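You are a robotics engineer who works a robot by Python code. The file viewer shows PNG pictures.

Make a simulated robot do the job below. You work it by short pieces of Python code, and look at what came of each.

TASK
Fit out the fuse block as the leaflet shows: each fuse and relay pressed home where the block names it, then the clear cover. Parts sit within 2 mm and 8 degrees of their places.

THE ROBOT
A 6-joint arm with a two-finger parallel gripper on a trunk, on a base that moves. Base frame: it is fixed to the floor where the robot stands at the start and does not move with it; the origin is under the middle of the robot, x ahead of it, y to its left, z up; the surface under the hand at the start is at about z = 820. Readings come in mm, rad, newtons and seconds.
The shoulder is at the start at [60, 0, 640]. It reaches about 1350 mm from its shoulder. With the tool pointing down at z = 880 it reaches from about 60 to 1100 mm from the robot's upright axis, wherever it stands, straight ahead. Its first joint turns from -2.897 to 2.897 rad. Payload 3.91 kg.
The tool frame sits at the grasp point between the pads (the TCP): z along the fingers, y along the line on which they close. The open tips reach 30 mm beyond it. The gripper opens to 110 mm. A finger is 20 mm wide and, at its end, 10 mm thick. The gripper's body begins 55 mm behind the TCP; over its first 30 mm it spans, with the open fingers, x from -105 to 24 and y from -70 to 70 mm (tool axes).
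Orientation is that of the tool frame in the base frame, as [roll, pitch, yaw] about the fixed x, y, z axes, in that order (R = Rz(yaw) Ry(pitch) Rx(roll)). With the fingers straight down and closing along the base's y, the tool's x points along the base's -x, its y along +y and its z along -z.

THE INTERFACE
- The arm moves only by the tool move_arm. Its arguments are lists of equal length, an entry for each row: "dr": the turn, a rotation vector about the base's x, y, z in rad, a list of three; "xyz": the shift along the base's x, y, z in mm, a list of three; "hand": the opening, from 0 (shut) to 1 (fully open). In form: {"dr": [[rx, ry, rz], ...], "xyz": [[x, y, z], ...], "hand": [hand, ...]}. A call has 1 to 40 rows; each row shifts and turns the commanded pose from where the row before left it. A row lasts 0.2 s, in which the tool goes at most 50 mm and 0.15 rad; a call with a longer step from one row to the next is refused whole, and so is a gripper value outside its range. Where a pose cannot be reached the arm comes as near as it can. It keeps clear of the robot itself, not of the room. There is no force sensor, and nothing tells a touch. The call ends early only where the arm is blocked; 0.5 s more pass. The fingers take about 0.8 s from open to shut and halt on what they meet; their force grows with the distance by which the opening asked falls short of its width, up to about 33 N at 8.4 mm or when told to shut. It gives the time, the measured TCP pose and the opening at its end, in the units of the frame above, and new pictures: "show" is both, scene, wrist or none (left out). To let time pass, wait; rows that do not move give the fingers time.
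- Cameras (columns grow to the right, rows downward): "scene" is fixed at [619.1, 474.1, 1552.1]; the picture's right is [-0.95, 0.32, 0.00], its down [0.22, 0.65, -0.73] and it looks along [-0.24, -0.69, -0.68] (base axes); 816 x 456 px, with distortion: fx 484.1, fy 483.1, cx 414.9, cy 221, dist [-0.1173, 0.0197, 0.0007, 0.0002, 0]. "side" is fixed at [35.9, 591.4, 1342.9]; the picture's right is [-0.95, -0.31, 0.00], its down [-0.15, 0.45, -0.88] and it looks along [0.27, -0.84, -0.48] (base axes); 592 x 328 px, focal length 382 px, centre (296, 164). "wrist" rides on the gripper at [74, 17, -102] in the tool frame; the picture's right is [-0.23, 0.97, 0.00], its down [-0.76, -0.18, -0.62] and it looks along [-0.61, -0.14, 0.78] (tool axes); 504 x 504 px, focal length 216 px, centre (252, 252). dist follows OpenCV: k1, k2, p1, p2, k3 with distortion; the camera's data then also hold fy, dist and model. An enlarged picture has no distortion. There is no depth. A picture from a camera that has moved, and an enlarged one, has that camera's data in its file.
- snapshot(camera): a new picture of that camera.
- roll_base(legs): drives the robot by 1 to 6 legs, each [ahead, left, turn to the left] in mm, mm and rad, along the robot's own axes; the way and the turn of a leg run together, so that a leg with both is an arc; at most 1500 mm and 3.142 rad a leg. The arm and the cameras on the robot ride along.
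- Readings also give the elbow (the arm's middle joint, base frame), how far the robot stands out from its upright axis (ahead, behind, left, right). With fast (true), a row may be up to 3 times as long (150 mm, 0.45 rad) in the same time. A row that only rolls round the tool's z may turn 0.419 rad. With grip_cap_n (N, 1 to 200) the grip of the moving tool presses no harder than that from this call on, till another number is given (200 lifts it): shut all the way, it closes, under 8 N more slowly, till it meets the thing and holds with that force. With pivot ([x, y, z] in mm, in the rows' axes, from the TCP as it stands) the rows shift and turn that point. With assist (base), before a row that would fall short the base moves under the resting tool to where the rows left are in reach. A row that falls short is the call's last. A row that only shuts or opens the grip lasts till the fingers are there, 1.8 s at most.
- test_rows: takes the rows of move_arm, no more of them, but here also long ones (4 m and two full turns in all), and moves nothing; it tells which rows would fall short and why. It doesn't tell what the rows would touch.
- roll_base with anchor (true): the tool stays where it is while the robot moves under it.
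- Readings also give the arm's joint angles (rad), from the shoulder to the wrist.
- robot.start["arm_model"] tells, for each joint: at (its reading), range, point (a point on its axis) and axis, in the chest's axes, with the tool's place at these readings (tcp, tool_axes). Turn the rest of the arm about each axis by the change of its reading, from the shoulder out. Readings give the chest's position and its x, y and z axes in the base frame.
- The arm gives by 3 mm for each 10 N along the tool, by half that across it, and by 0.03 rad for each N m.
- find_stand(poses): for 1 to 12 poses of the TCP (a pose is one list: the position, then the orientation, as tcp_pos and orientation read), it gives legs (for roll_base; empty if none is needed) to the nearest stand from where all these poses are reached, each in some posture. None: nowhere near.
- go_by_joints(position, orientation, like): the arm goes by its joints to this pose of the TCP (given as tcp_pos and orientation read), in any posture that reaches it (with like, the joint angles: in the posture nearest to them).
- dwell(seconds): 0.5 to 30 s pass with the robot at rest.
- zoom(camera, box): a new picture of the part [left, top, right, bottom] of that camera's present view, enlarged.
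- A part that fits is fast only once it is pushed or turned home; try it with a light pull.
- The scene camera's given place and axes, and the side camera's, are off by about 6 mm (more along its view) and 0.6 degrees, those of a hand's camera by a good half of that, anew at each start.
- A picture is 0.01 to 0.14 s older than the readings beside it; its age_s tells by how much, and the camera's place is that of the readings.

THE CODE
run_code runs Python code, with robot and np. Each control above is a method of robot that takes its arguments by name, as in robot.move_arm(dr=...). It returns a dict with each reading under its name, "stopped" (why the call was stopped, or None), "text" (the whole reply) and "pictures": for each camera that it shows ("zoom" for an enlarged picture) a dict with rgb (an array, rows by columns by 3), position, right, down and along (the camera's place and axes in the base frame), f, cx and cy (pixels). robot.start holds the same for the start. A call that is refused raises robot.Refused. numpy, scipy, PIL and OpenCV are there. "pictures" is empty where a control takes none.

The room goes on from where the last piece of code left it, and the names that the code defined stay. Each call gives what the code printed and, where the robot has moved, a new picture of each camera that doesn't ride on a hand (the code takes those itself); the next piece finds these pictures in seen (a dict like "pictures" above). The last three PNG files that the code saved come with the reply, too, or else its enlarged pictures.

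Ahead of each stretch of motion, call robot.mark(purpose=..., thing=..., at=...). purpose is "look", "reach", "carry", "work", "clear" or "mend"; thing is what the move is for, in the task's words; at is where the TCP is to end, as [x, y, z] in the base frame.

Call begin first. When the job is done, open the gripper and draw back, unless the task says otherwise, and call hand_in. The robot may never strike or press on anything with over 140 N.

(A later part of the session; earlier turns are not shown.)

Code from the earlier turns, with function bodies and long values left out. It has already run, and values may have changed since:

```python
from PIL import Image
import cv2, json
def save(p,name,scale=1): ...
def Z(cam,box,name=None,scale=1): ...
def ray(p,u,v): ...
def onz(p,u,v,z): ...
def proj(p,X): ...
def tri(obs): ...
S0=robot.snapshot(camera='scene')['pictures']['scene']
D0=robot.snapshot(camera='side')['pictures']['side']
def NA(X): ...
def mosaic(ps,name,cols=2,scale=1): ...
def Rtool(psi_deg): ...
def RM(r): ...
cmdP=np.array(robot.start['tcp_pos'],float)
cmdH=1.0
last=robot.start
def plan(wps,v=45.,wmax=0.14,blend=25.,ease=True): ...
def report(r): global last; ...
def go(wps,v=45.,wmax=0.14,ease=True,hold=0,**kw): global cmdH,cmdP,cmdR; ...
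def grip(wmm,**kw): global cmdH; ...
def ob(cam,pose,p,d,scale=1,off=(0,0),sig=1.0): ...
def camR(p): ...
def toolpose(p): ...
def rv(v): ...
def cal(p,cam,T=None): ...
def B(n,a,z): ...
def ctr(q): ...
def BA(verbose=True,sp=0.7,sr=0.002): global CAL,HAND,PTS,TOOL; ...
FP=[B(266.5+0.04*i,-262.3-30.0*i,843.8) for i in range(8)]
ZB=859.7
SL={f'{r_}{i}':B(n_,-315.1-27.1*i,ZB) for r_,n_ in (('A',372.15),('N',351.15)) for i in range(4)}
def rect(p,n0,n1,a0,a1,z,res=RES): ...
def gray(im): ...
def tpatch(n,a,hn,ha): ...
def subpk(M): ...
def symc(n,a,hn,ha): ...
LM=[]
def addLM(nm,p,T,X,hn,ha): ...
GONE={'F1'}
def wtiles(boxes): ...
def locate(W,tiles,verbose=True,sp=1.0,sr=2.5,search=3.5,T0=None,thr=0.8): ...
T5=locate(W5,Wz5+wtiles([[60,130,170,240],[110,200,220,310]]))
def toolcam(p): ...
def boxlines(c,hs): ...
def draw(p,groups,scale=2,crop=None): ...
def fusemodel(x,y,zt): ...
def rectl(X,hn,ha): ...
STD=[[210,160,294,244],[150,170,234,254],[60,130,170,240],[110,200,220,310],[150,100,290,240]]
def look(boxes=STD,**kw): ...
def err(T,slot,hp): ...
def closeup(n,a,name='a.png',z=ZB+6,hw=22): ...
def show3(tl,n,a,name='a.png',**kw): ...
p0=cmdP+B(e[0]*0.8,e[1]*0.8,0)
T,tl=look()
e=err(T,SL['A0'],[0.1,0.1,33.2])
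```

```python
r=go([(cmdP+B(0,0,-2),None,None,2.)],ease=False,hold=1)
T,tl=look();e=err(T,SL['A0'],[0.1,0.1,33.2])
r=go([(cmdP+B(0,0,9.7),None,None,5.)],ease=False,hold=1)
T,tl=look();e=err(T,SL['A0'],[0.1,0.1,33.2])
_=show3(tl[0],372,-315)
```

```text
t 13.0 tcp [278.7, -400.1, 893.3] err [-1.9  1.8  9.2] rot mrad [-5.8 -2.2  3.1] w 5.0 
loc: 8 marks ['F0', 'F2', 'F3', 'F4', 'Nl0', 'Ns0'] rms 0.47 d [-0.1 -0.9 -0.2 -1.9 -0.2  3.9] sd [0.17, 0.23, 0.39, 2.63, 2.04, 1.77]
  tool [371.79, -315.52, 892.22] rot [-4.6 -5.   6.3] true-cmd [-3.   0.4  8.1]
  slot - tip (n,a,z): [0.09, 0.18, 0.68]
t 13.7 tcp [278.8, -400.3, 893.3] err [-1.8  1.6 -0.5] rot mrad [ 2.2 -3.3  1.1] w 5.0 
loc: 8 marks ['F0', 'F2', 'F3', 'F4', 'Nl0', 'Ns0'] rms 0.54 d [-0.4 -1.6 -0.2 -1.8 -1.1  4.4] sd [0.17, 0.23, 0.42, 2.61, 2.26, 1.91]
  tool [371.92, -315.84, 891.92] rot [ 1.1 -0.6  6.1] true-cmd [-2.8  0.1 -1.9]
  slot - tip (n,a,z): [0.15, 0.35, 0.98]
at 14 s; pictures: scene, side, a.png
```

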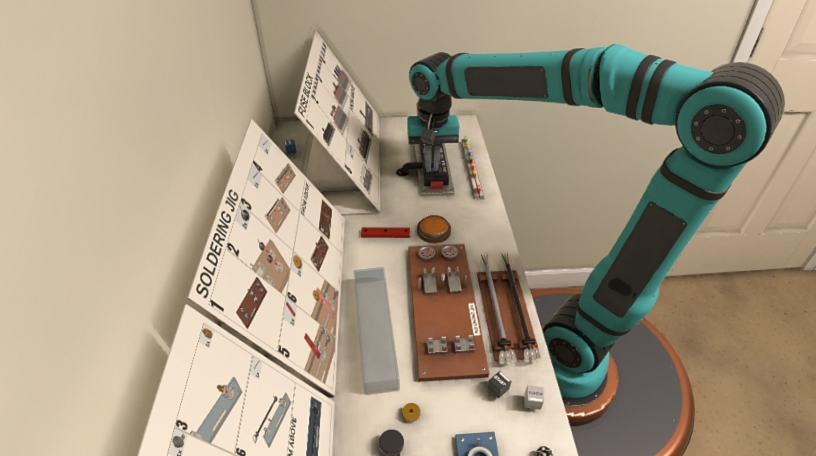

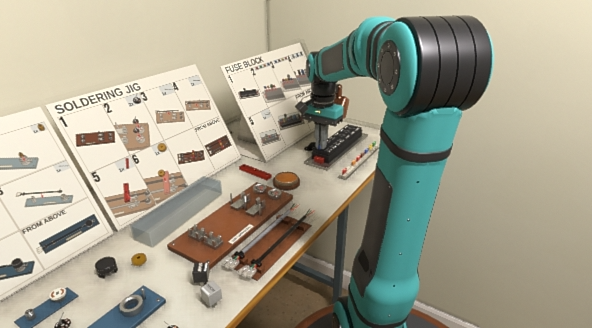

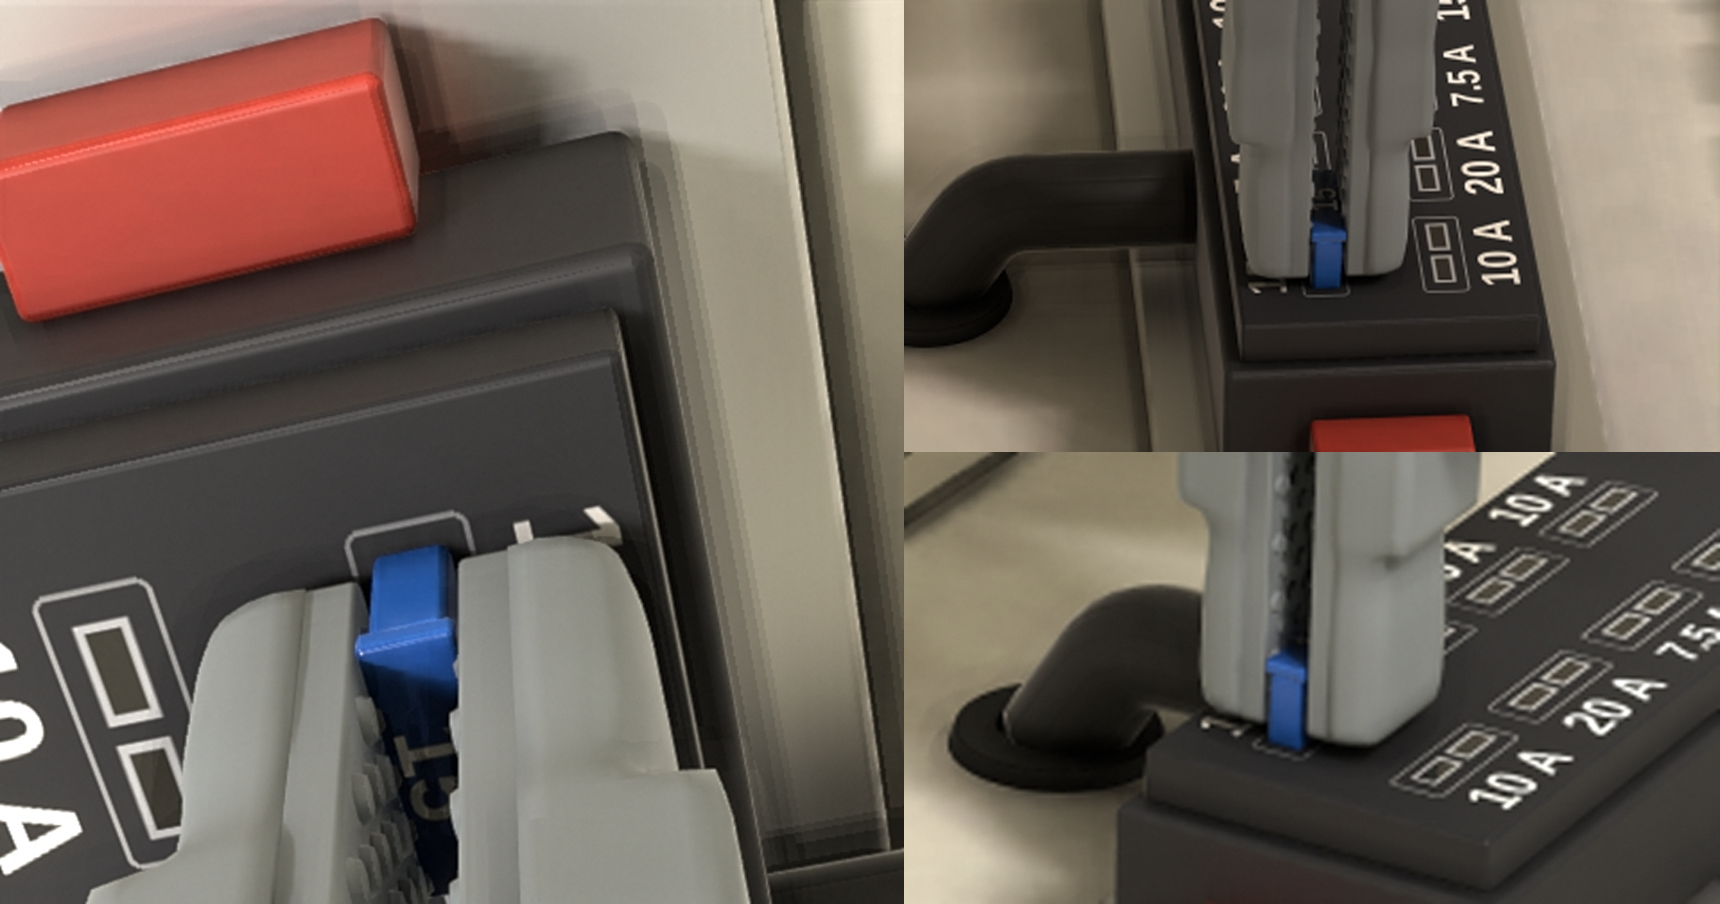

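```python
def autotiles(W,size=100,maxn=7):
    pc=cal(W,'wrist');pts=[]
    for nm,n,a,z,hn,ha,t in LM:
        if nm in GONE: continue
        X=B(n,a,z);d=(X-pc['position'])@pc['along']
        if d<30: continue
        c=proj(pc,[X+B(s1*(hn+3),s2*(ha+3),0) for s1 in(-1,1) for s2 in(-1,1)]);lo=c.min(0);hi=c.max(0)
        u,v=c.mean(0)
        if lo.min()<0 or hi.max()>504 or v>322-(u-90)*0.147: continue
        pts.append((lo,hi))
    boxes=[];left=list(range(len(pts)))
    while left and len(boxes)<maxn:
        best=None
        for x in range(0,505-size,8):
            for y in range(0,330-size+30,8):
                ins=[i for i in left if pts[i][0][0]>=x and pts[i][0][1]>=y and pts[i][1][0]<=x+size and pts[i][1][1]<=y+size]
                if best is None or len(ins)>len(best[1]): best=((x,y),ins)
        if not best[1]: break
        x,y=best[0];boxes.append([x,y,x+size,y+size]);left=[i for i in left if i not in best[1]]
    return boxes
HB=[210,165,294,249]
def look(hb=None,**kw):
    W=robot.snapshot(camera='wrist')['pictures']['wrist'];tl=wtiles([hb or HB]+autotiles(W));return locate(W,tl,**kw),tl
OFFR=B(-1.9,0.1,1.0);OFFB=B(-2.8,0.4,0.3)
NAME={0:'10 A fuse',1:'15 A fuse',2:'5 A fuse',3:'10 A fuse',4:'7.5 A fuse',5:'15 A fuse',6:'20 A fuse',7:'30 A fuse'}
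def release(thing,wmm=11.5):
    robot.mark(purpose='clear',thing=thing,at=(cmdP+[0,0,16]).tolist());return grip(wmm)
def reach_fuse(i):
    g=FP[i]+[0,0,21]-OFFR;p0=cmdP.copy()
    robot.mark(purpose='reach',thing=NAME[i],at=(FP[i]+[0,0,21]).tolist())
    d=g-p0;d[2]=0;u=d/np.linalg.norm(d)
    top=p0[2]+22
    a_=p0+[0,0,16];b_=p0+u*14;b_[2]=top;c_=g-d*0.35;c_[2]=top;d_=g-u*8;d_[2]=g[2]+34
    return go([(a_,None,None,14),(b_,None,None,25),(c_,None,16/110,35),(d_,None,None,30),(g+[0,0,17],None,None,20),(g,None,None,10)],hold=1)
def check_grasp(i):
    T,tl=look();hp=T[1].T@(FP[i]-T[0]);print('  fuse top in tool',np.round(hp,2).tolist());return T,tl,hp
release(NAME[1])
reach_fuse(2)
T,tl,hp=check_grasp(2)
_=show3(tl[0],266,-322,z=842)
```

```text
t 14.7 tcp [278.1, -400.4, 895.6] err [-2.5  1.5  1.8] rot mrad [ 2.7 -1.3  1.1] w 12.3 
t 16.8 tcp [174.7, -379.6, 865.9] err [-1.5  1.1  2.1] rot mrad [ 2.7 -1.3  3.1] w 14.9 
loc: 27 marks ['Al0', 'Al1', 'Al2', 'As1', 'As2', 'F0', 'F3', 'Nl0', 'Nl1', 'Nl2', 'Ns0', 'Ns1', 'Ns2', 's1', 's2'] rms 0.57 d [-0.  -0.1 -0.4 -1.5 -0.8  0.5] sd [0.07, 0.13, 0.2, 1.46, 1.49, 0.9]
  tool [266.35, -321.84, 865.88] rot [3.7 0.9 3.4] true-cmd [-2.1  0.6  2.1]
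  fuse top in tool [-0.53, 0.27, 22.08]
at 17 s; pictures: scene, side, a.png
```

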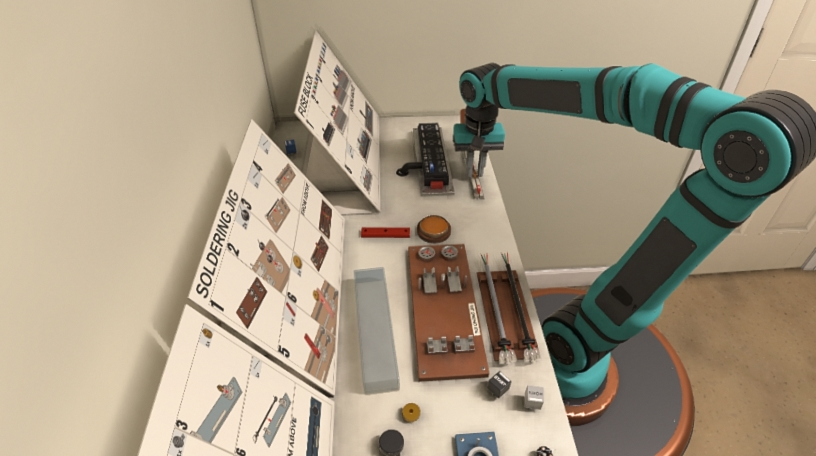

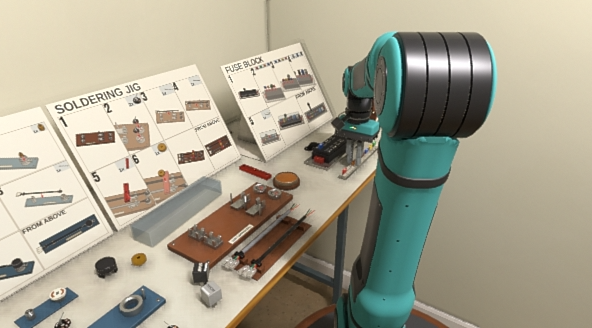

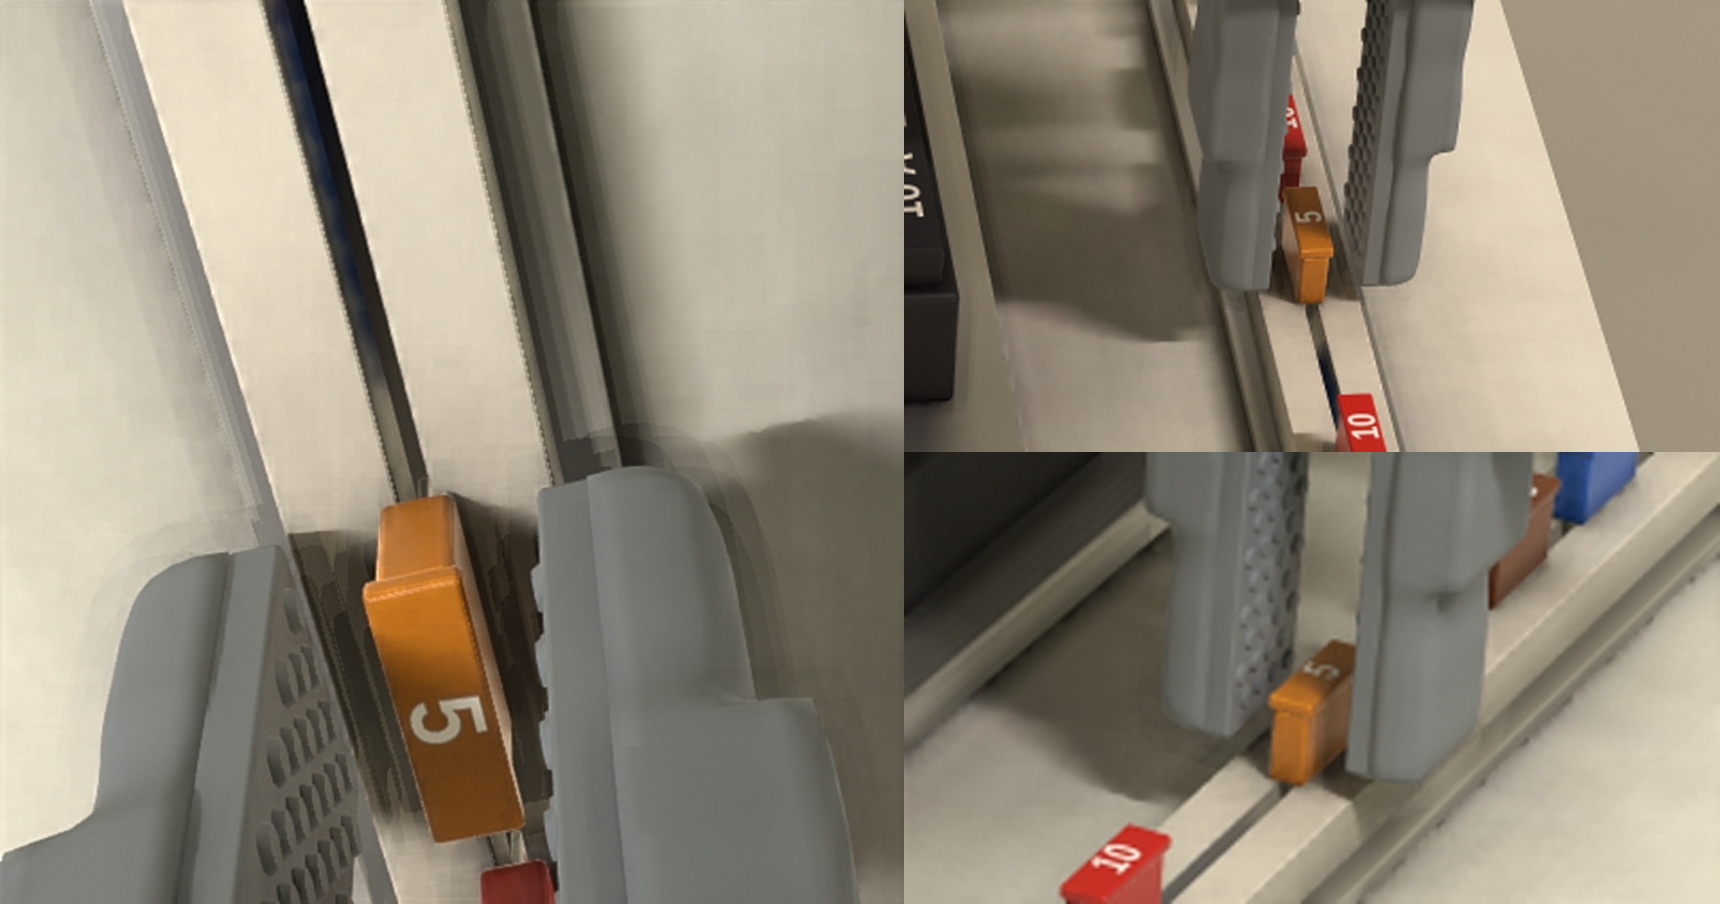

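```python
_plan0=plan
def plan(wps,v=45.,wmax=0.14,blend=25.,ease=True):
    rows,end=_plan0(wps,v,wmax,blend,ease)
    # the opening changes in one step, at the start of its stretch
    goals=[cmdH]+[wp[2] for wp in wps if len(wp)>2 and wp[2] is not None];k=0;out=[]
    for hv in rows['hand']:
        while k<len(goals)-1 and abs(hv-goals[k])>1e-9 and (k==0 or not(min(goals[k-1],goals[k])-1e-9<=hv<=max(goals[k-1],goals[k])+1e-9 and not reached)):
            k+=1;reached=False
        if abs(hv-goals[k])<=1e-9: reached=True
        out.append(float(goals[k]))
    out[-1]=float(goals[-1]);rows['hand']=out
    return rows,end
def carry_fuse(i,slot,hp,high=False):
    GONE.add(f'F{i}')
    tgt=SL[slot]+B(-hp[1],-hp[0],hp[2]+18.9+3.0)-OFFB;p0=cmdP.copy()
    robot.mark(purpose='carry',thing=NAME[i],at=(SL[slot]+[0,0,hp[2]+11.3]).tolist())
    d=tgt-p0;d[2]=0;u=d/np.linalg.norm(d)
    top=tgt[2]+20          # blade tips 10 mm above fitted fuses
    a_=p0+[0,0,14];b_=p0+B(8,0,36);c_=p0+d*0.35;c_[2]=top;d_=tgt-u*10;d_[2]=top;e_=tgt+[0,0,12]
    return go([(a_,None,None,14),(b_,None,None,25),(c_,None,None,35),(d_,None,None,35),(e_,None,None,15),(tgt,None,None,8)],hold=2)
def hover_check(slot,hp,name='a.png'):
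    T,tl=look();e=err(T,SL[slot],[hp[0],hp[1],hp[2]+18.9])
    p=dict(tl[0]);p['rgb']=draw(tl[0],[(toolcam(tl[0]),fusemodel(*hp),(255,255,0)),(cal(tl[0],'wrist',T),rectl(SL[slot]+B(0,4.65,0),1.5,3.4)+rectl(SL[slot],4,11),(0,255,0))],4,(70,200,290,420))
    show3(p,*NA(SL[slot])[:2],name=name);return T,e
r=grip(0)
T,tl,hp=check_grasp(2);hp[1]=0.1
carry_fuse(2,'A1',hp)
T,e=hover_check('A1',hp)
```

```text
t 17.4 tcp [174.7, -379.7, 865.9] err [-1.5  1.   2.1] rot mrad [3.3 0.8 5.1] w 5.3 
loc: 26 marks ['Al0', 'Al1', 'Al2', 'As1', 'As2', 'F0', 'Nl0', 'Nl1', 'Nl2', 'Ns0', 'Ns1', 'Ns2', 's1', 's2'] rms 0.55 d [-0.  -0.2 -0.6 -1.8 -0.4  0.3] sd [0.07, 0.13, 0.21, 1.49, 1.56, 0.9]
  tool [266.34, -321.99, 865.87] rot [3.8 2.4 3.3] true-cmd [-2.1  0.4  2.1]
  fuse top in tool [-0.38, 0.31, 22.07]
t 20.5 tcp [271.6, -426.0, 904.8] err [-2.2  1.8  1.4] rot mrad [3.3 0.8 5.1] w 5.3 
loc: 19 marks ['Al0', 'Al1', 'As1', 'F0', 'F3', 'F4', 'F5', 'F6', 'Nl0', 'Nl1', 'Ns0', 'Ns1'] rms 0.56 d [ 1.2  0.9 -0.2 -1.5 -2.8  2.7] sd [0.09, 0.13, 0.25, 1.93, 2.12, 0.96]
  tool [372.23, -342.31, 904.98] rot [ 2.  -0.3  6.1] true-cmd [-2.7  0.3  1.6]
  slot - tip (n,a,z): [-0.11, -0.02, -4.31]
at 21 s; pictures: scene, side, a.png
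```

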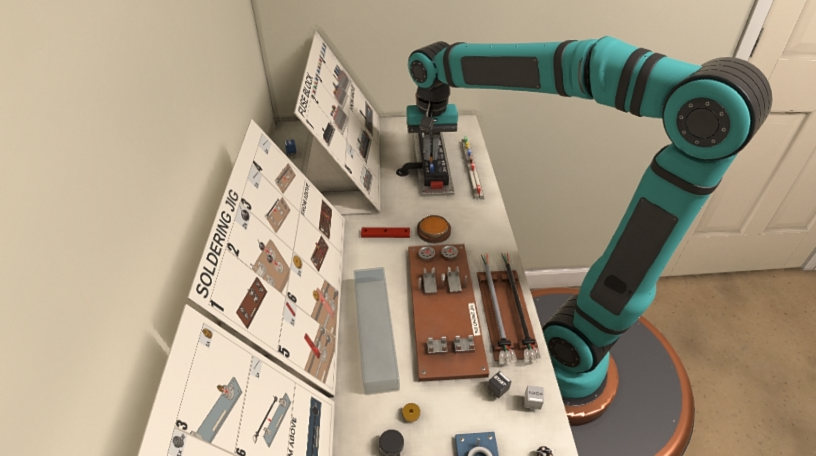

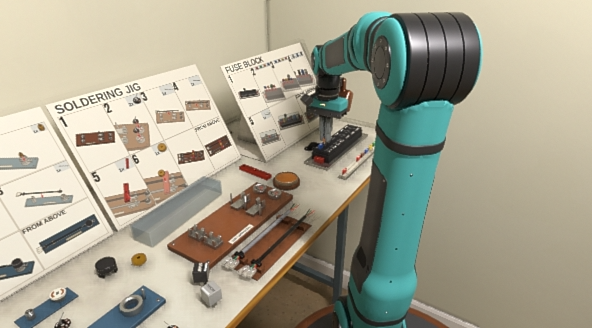

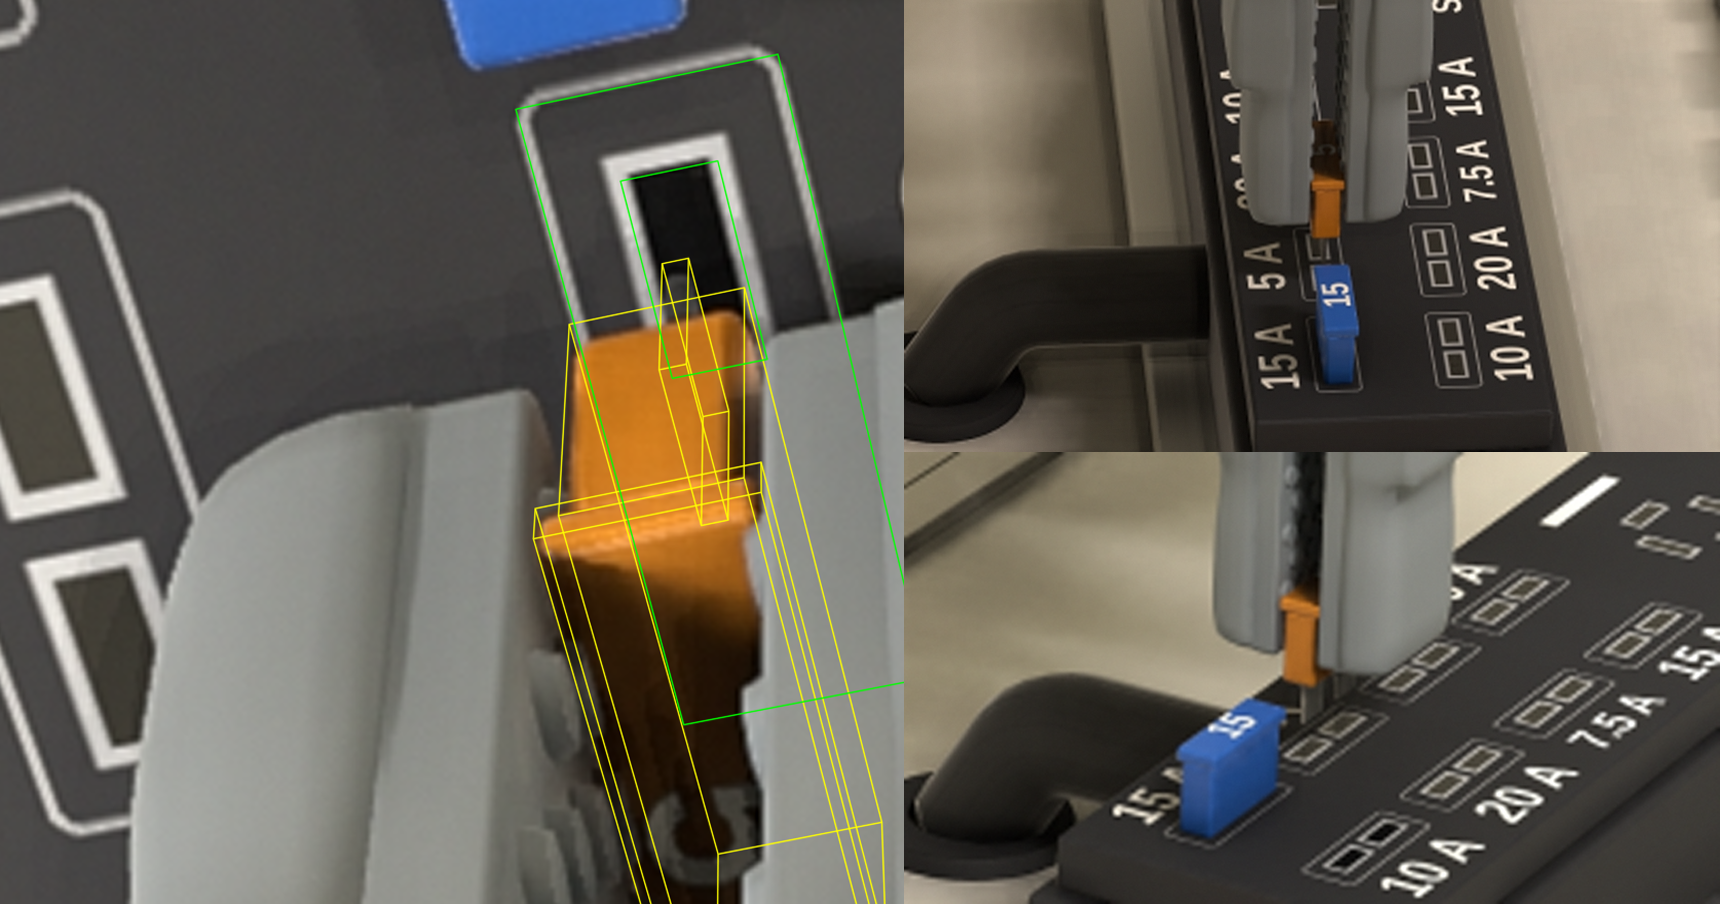

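```python
def press_fuse(i,slot,hp,e,name='a.png'):
    robot.mark(purpose='work',thing=NAME[i],at=(SL[slot]+[0,0,hp[2]+11.6]).tolist())
    p0=cmdP+B(e[0],e[1],0);dz=e[2]-7.2
    go([(p0+[0,0,-1.2],None,None,1.2),(p0+[0,0,dz-7.5],None,None,3.)],ease=False,hold=1)
    T,tl=look();e2=err(T,SL[slot],[hp[0],hp[1],hp[2]+11.6])
    p=dict(tl[0]);p['rgb']=draw(tl[0],[(toolcam(tl[0]),fusemodel(*hp)[:12],(255,255,0))],4,(70,200,290,420))
    show3(p,*NA(SL[slot])[:2],name=name);return T,e2
T,e2=press_fuse(2,'A1',hp,e)
```

```text
t 22.2 tcp [273.0, -424.4, 893.4] err [-0.7  3.4  9. ] rot mrad [-1.1 -0.3  3.1] w 5.3 
loc: 16 marks ['Al0', 'F0', 'F3', 'F4', 'F5', 'Nl0', 'Nl1', 'Ns0', 'Ns1'] rms 0.53 d [-0.5  0.1 -0.1 -2.7 -1.5  2.7] sd [0.08, 0.13, 0.25, 2.32, 2.07, 1.24]
  tool [372.29, -341.39, 893.33] rot [-3.2  0.6  5.3] true-cmd [-2.5  1.3  9. ]
  slot - tip (n,a,z): [-0.19, -0.76, 0.03]
at 22 s; pictures: scene, side, a.png
```

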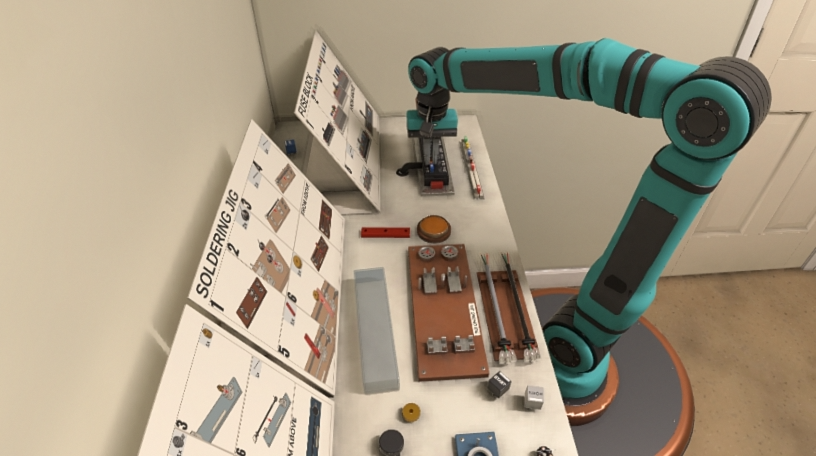

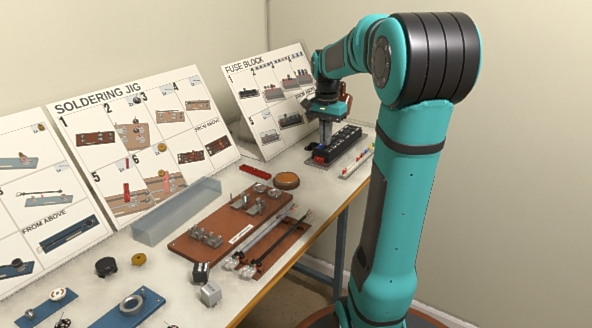

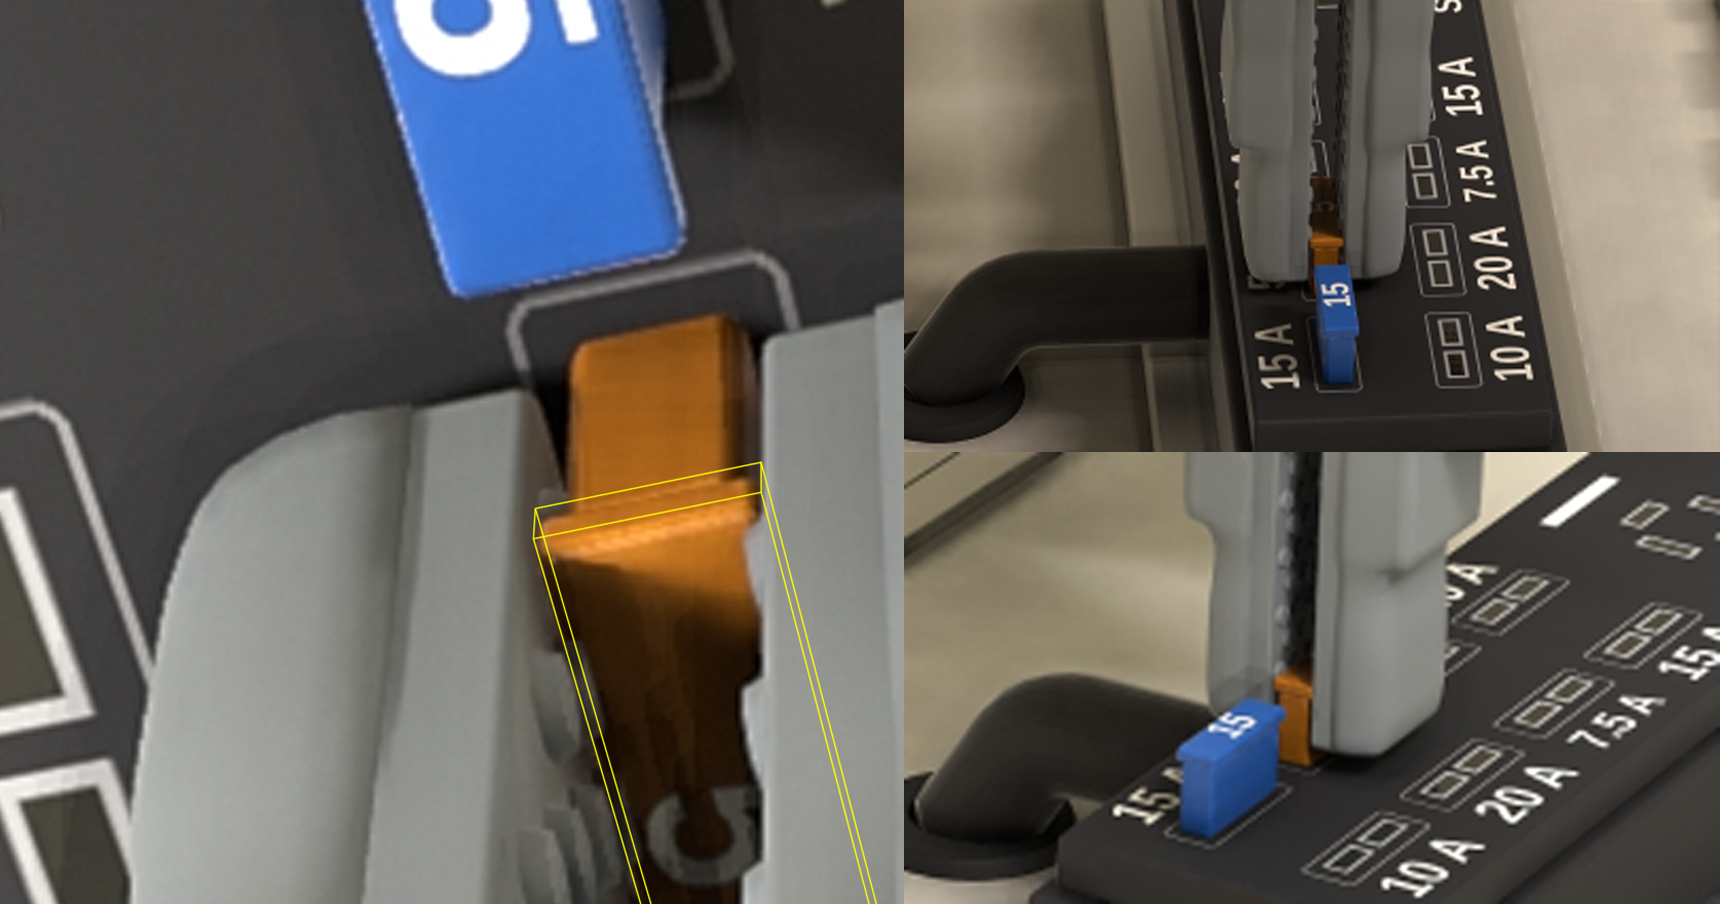

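```python
OFFR=B(-2.1,0.4,1.8);OFFB=B(-2.7,0.4,1.4)
def pull_test(i_name,up=9.2):
    z0=last['tcp_pos'][2]
    go([(cmdP+B(0,0,up),None,None,5.)],ease=False)
    dz=last['tcp_pos'][2]-z0;print('  rose under the pull by %.1f'%dz);return dz
dz=pull_test(NAME[2])
if dz<1.0:
    release(NAME[2]);reach_fuse(7)
    T,tl,hp=check_grasp(7)
    p=dict(tl[0]);p['rgb']=draw(tl[0],[(toolcam(tl[0]),fusemodel(*hp)[:12],(255,255,0))],4,(40,180,340,480))
    _=show3(p,266,-472,z=842)
```

```text
t 22.9 tcp [273.1, -424.6, 893.5] err [-0.6  3.2 -0.1] rot mrad [3.8 2.7 4.1] w 5.3 
  rose under the pull by 0.1
t 23.6 tcp [272.5, -425.2, 894.4] err [-1.2  2.6  0.8] rot mrad [-1.5  2.1  2.1] w 11.8 
t 25.9 tcp [135.5, -522.3, 864.1] err [-2.3  3.8  1.1] rot mrad [0.7 2.5 2.1] w 16.1 
loc: 32 marks ['F4', 'F5', 'F6', 'Hb', 'Hf', 'Hl', 'Hn', 'Hr', 'Hs', 'Lb', 'Lf', 'Ll', 'Ln', 'Lr', 'Ls', 'Nl3', 'Ns3', 'Sb', 'Sf', 'Sl', 'Sn', 'Sr', 'Ss'] rms 1.92 d [ 0.5 -1.2  0.4 -2.7  1.  -1.7] sd [0.07, 0.13, 0.2, 1.84, 2.17, 1.14]
  tool [266.42, -471.09, 863.15] rot [1.1 5.3 0.7] true-cmd [-2.5  1.6  0.2]
  fuse top in tool [-1.21, 0.46, 19.35]
at 26 s; pictures: scene, side, a.png
```

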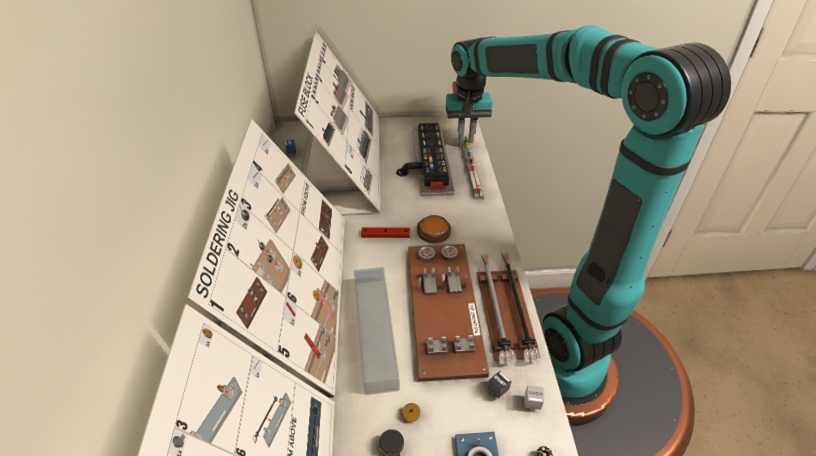

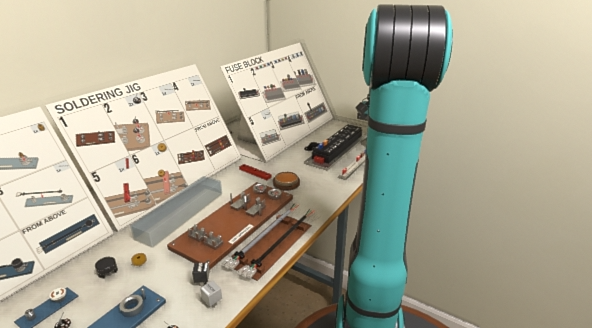

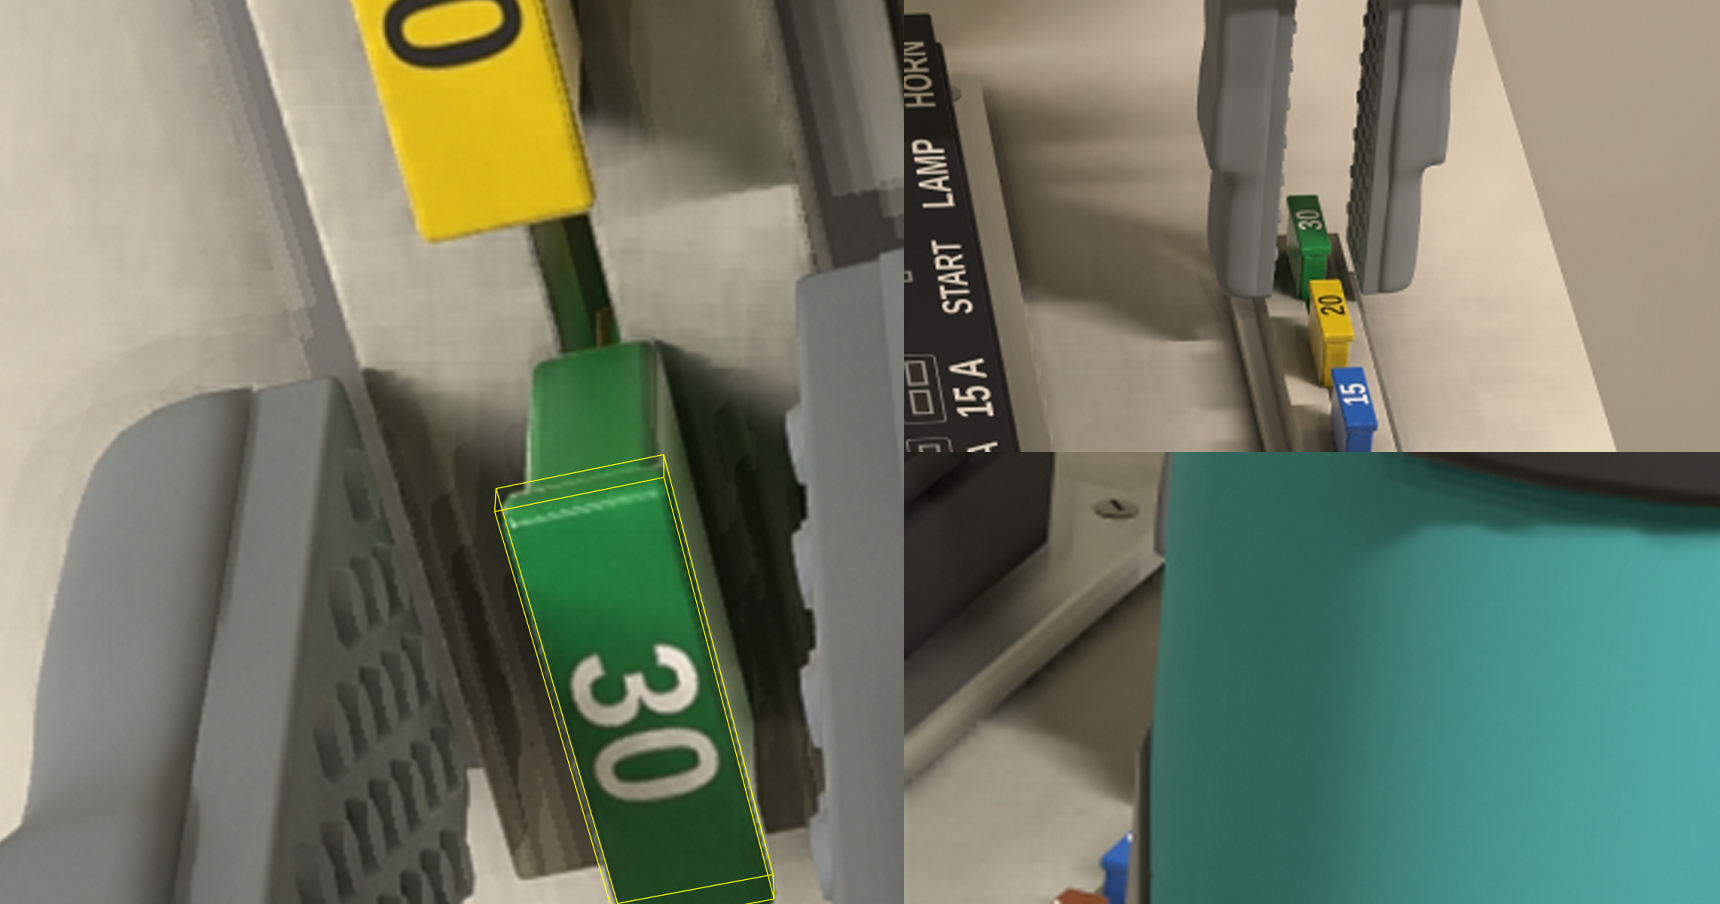

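```python
go([(cmdP+B(hp[1],hp[0],21-hp[2]+0.2),)],ease=False)
r=grip(0)
T,tl,hp=check_grasp(7);hp[1]=0.1;hp[0]-=0.2
OFFB=B(-2.7,0.8,1.0)
carry_fuse(7,'A2',hp)
T,e=hover_check('A2',hp)
```

```text
t 26.4 tcp [136.1, -523.5, 864.8] err [-1.9  3.9 -0. ] rot mrad [0.7 2.5 2.1] w 16.1 
t 26.9 tcp [136.8, -524.1, 864.7] err [-1.2  3.3 -0.1] rot mrad [2.1 4.2 3.1] w 5.1 
loc: 32 marks ['F4', 'F5', 'F6', 'Hb', 'Hf', 'Hl', 'Hn', 'Hr', 'Hs', 'Lb', 'Lf', 'Ll', 'Ln', 'Lr', 'Ls', 'Nl3', 'Ns3', 'Sb', 'Sf', 'Sl', 'Sn', 'Sr', 'Ss'] rms 1.90 d [ 0.1 -1.3  1.  -1.8  1.  -0.6] sd [0.07, 0.12, 0.2, 1.72, 2.19, 1.08]
  tool [267.41, -472.21, 864.91] rot [ 0.5  6.9 -0. ] true-cmd [-1.9  1.7  0.1]
  fuse top in tool [-0.06, -0.49, 21.11]
t 29.4 tcp [265.4, -452.5, 902.1] err [-1.3  1.9  0.4] rot mrad [2.1 4.2 3.1] w 5.1 
loc: 26 marks ['Al0', 'Al1', 'Al2', 'F0', 'F3', 'F4', 'F5', 'F6', 'Nl0', 'Nl1', 'Nl2', 'Ns0', 'Ns1', 'Ns2'] rms 0.65 d [-0.6  0.4 -0.7 -1.8 -2.9  0.7] sd [0.08, 0.09, 0.18, 1.7, 2.03, 0.78]
  tool [372.51, -369.19, 902.43] rot [-0.8  2.4  5.4] true-cmd [-2.4  1.1  0.7]
  slot - tip (n,a,z): [-0.26, -0.22, -2.72]
at 29 s; pictures: scene, side, a.png
```

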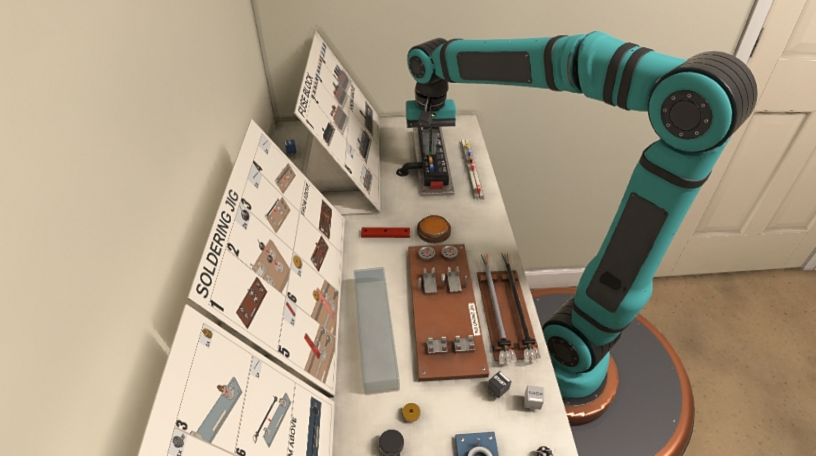

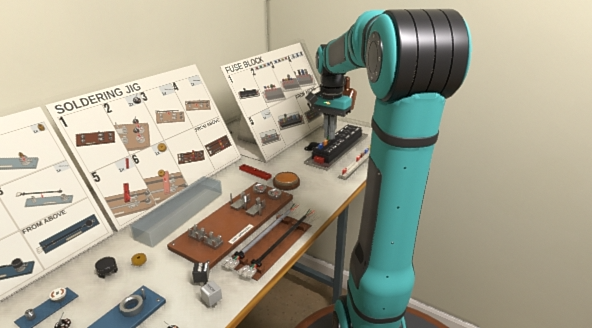

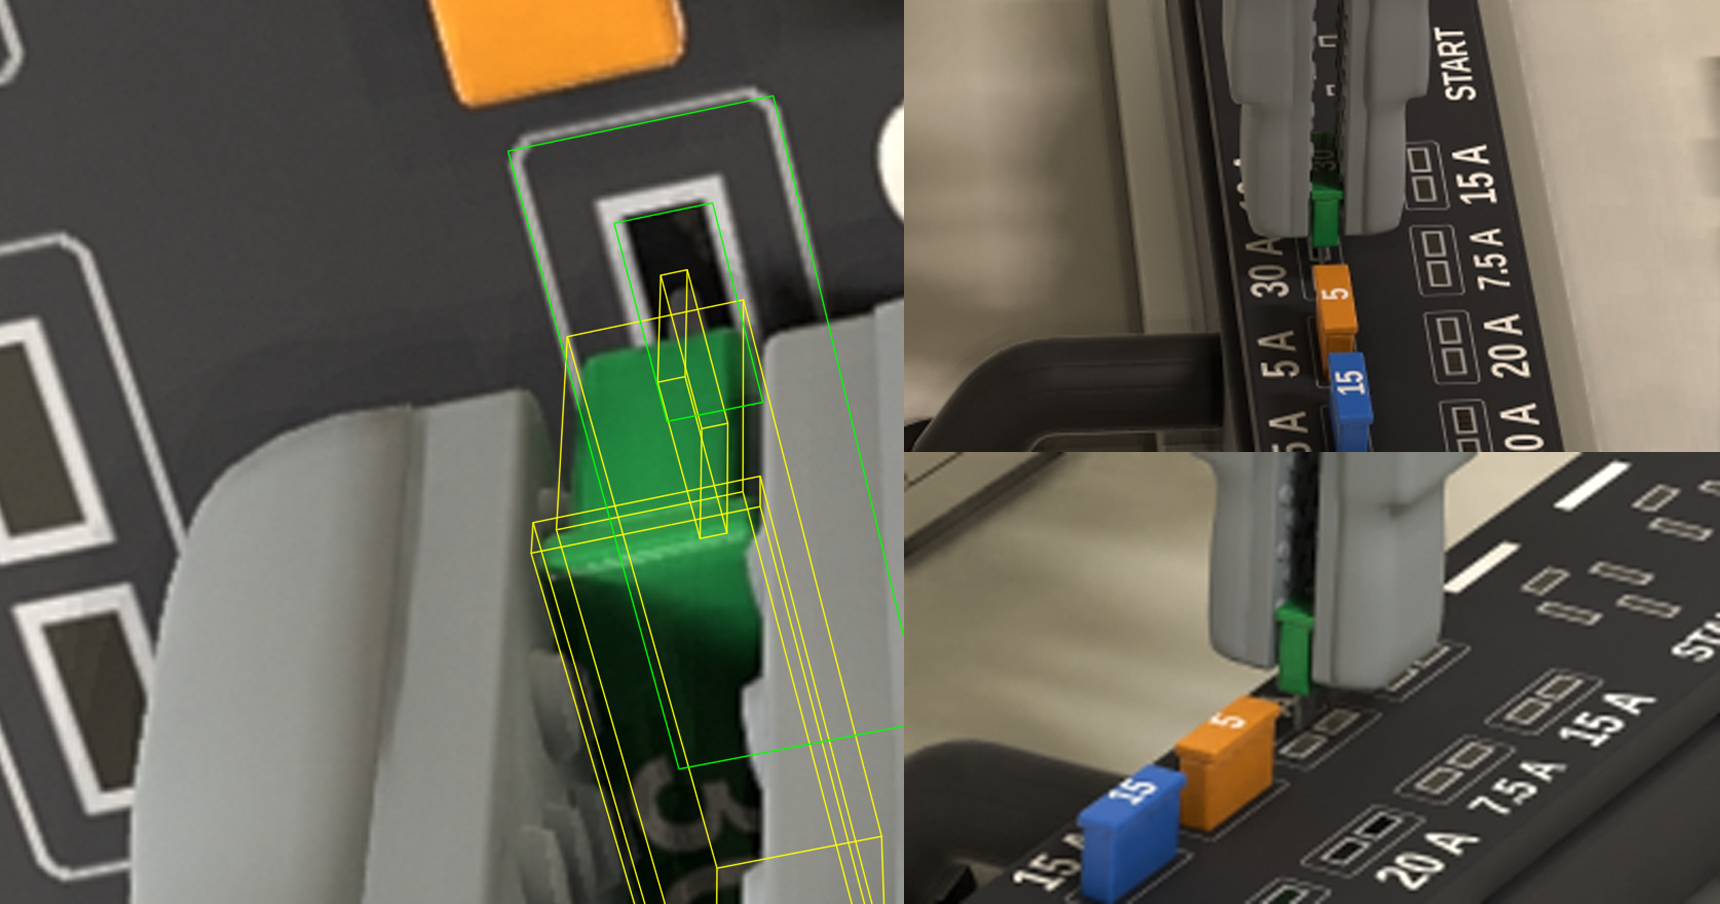

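```python
e[1]=0.0
T,e2=press_fuse(7,'A2',hp,e)
```

```text
t 31.1 tcp [264.2, -451.9, 892.9] err [-2.2  2.5  8.6] rot mrad [1.6 2.2 3.1] w 5.1 
loc: 24 marks ['Al0', 'Al1', 'F3', 'F4', 'F5', 'F6', 'Nl0', 'Nl1', 'Nl2', 'Ns0', 'Ns1', 'Ns2'] rms 0.69 d [ 1.1 -0.1  0.7 -3.  -2.   3.9] sd [0.08, 0.11, 0.19, 2.89, 2.15, 0.92]
  tool [372.37, -369.0, 892.75] rot [0.1 2.  4.9] true-cmd [-2.2  1.3  8.5]
  slot - tip (n,a,z): [-0.15, -0.46, -0.34]
at 31 s; pictures: scene, side, a.png
```

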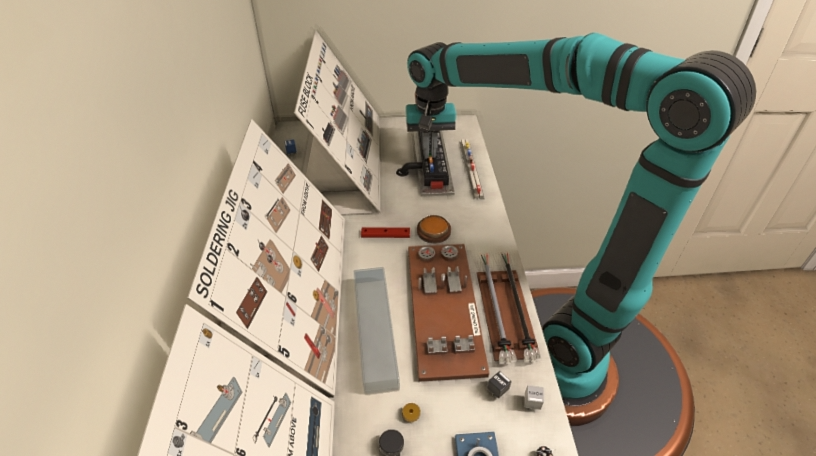

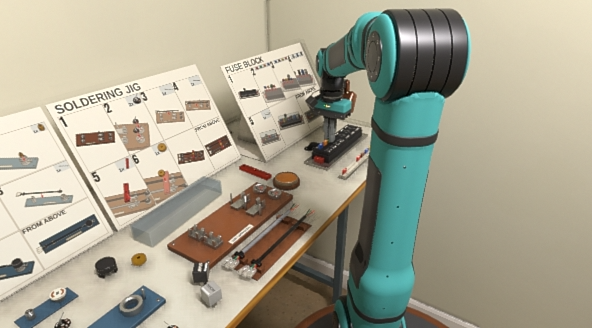

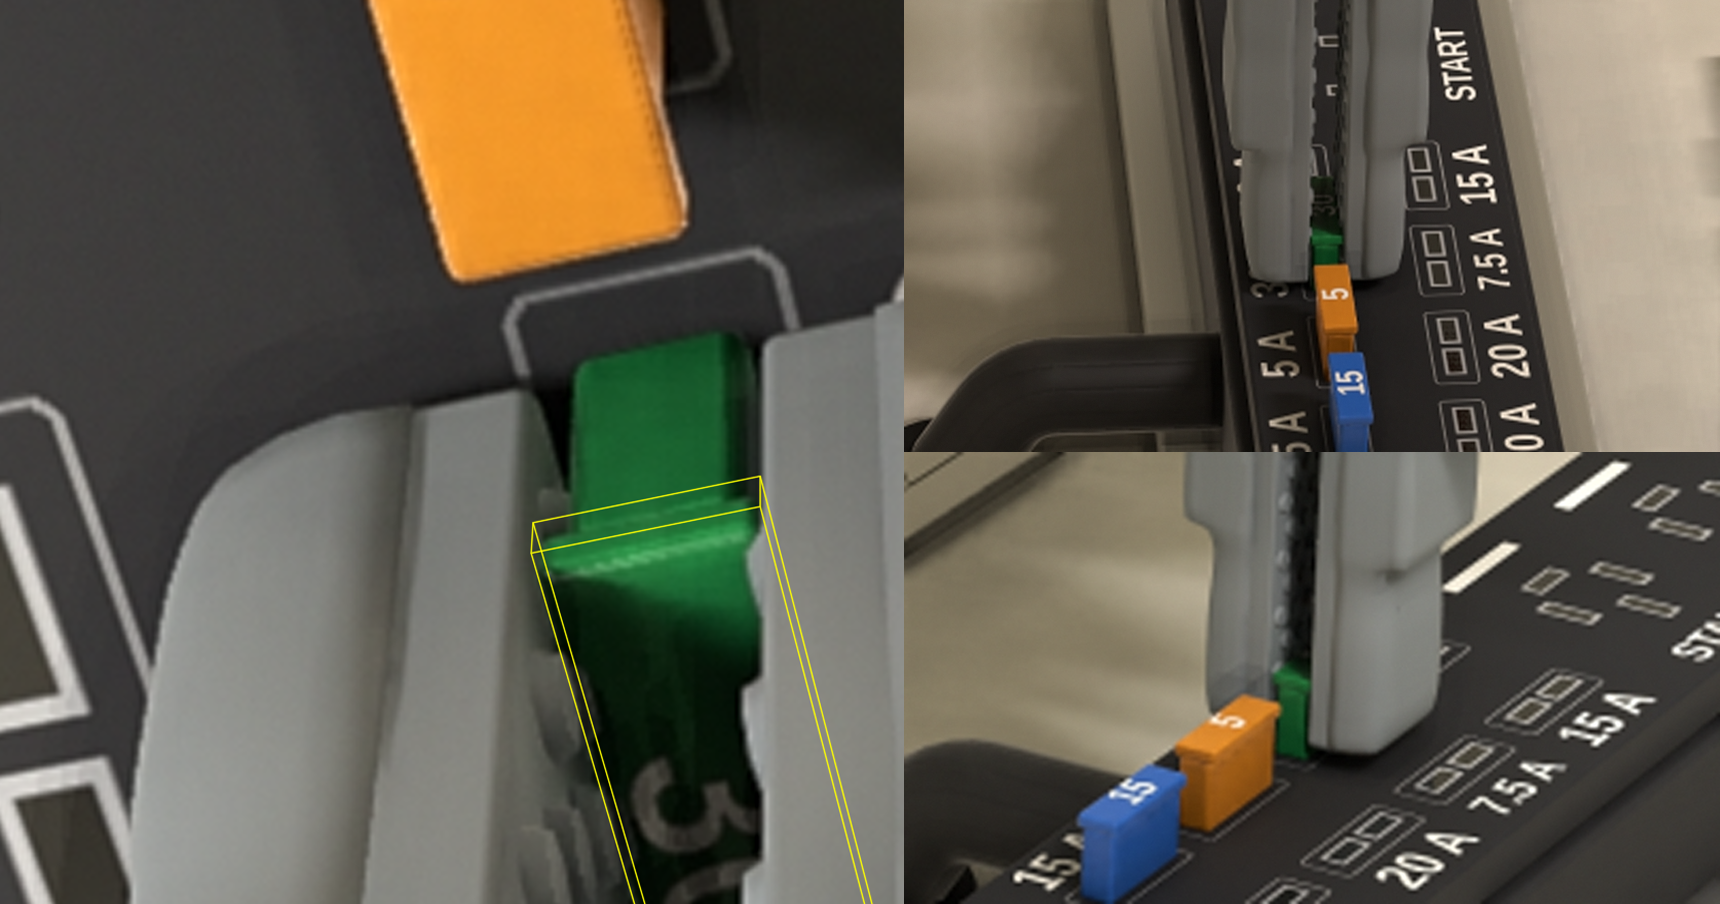

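```python
def offr(i): return B(-2.1,0.2+0.2*i,1.3-0.16*i)
def next_fuse(prev,i):
    global OFFR
    dz=pull_test(NAME[prev])
    if dz>=1.0: return None
    release(NAME[prev]);OFFR=offr(i);reach_fuse(i)
    T,tl,hp=check_grasp(i)
    p=dict(tl[0]);p['rgb']=draw(tl[0],[(toolcam(tl[0]),fusemodel(*hp)[:12],(255,255,0))],4,(40,180,340,480))
    show3(p,*NA(FP[i])[:2],z=842);return hp
hp=next_fuse(7,3)
```

```text
t 31.8 tcp [264.3, -452.0, 893.0] err [-2.1  2.4 -0.5] rot mrad [6.  3.2 4.1] w 5.1 
  rose under the pull by 0.1
t 32.3 tcp [264.5, -452.4, 894.9] err [-1.9  2.   1.4] rot mrad [ 5.6 -2.1  1.1] w 11.9 
t 34.5 tcp [167.0, -407.8, 864.3] err [-1.5  2.7  0.3] rot mrad [ 6.  -1.   1.1] w 16.2 
loc: 25 marks ['Al3', 'As3', 'F0', 'F3', 'F4', 'Nl0', 'Nl1', 'Nl2', 'Nl3', 'Ns0', 'Ns1', 'Ns2', 'Ns3', 's2'] rms 0.91 d [ 1.2 -1.3  0.5  0.8  0.8  3.4] sd [0.07, 0.1, 0.18, 1.45, 1.98, 0.97]
  tool [265.54, -352.83, 863.81] rot [6.3 0.2 4.8] true-cmd [-3.2  0.3 -0.2]
  fuse top in tool [0.41, 1.12, 20.01]
at 35 s; pictures: scene, side, a.png
```

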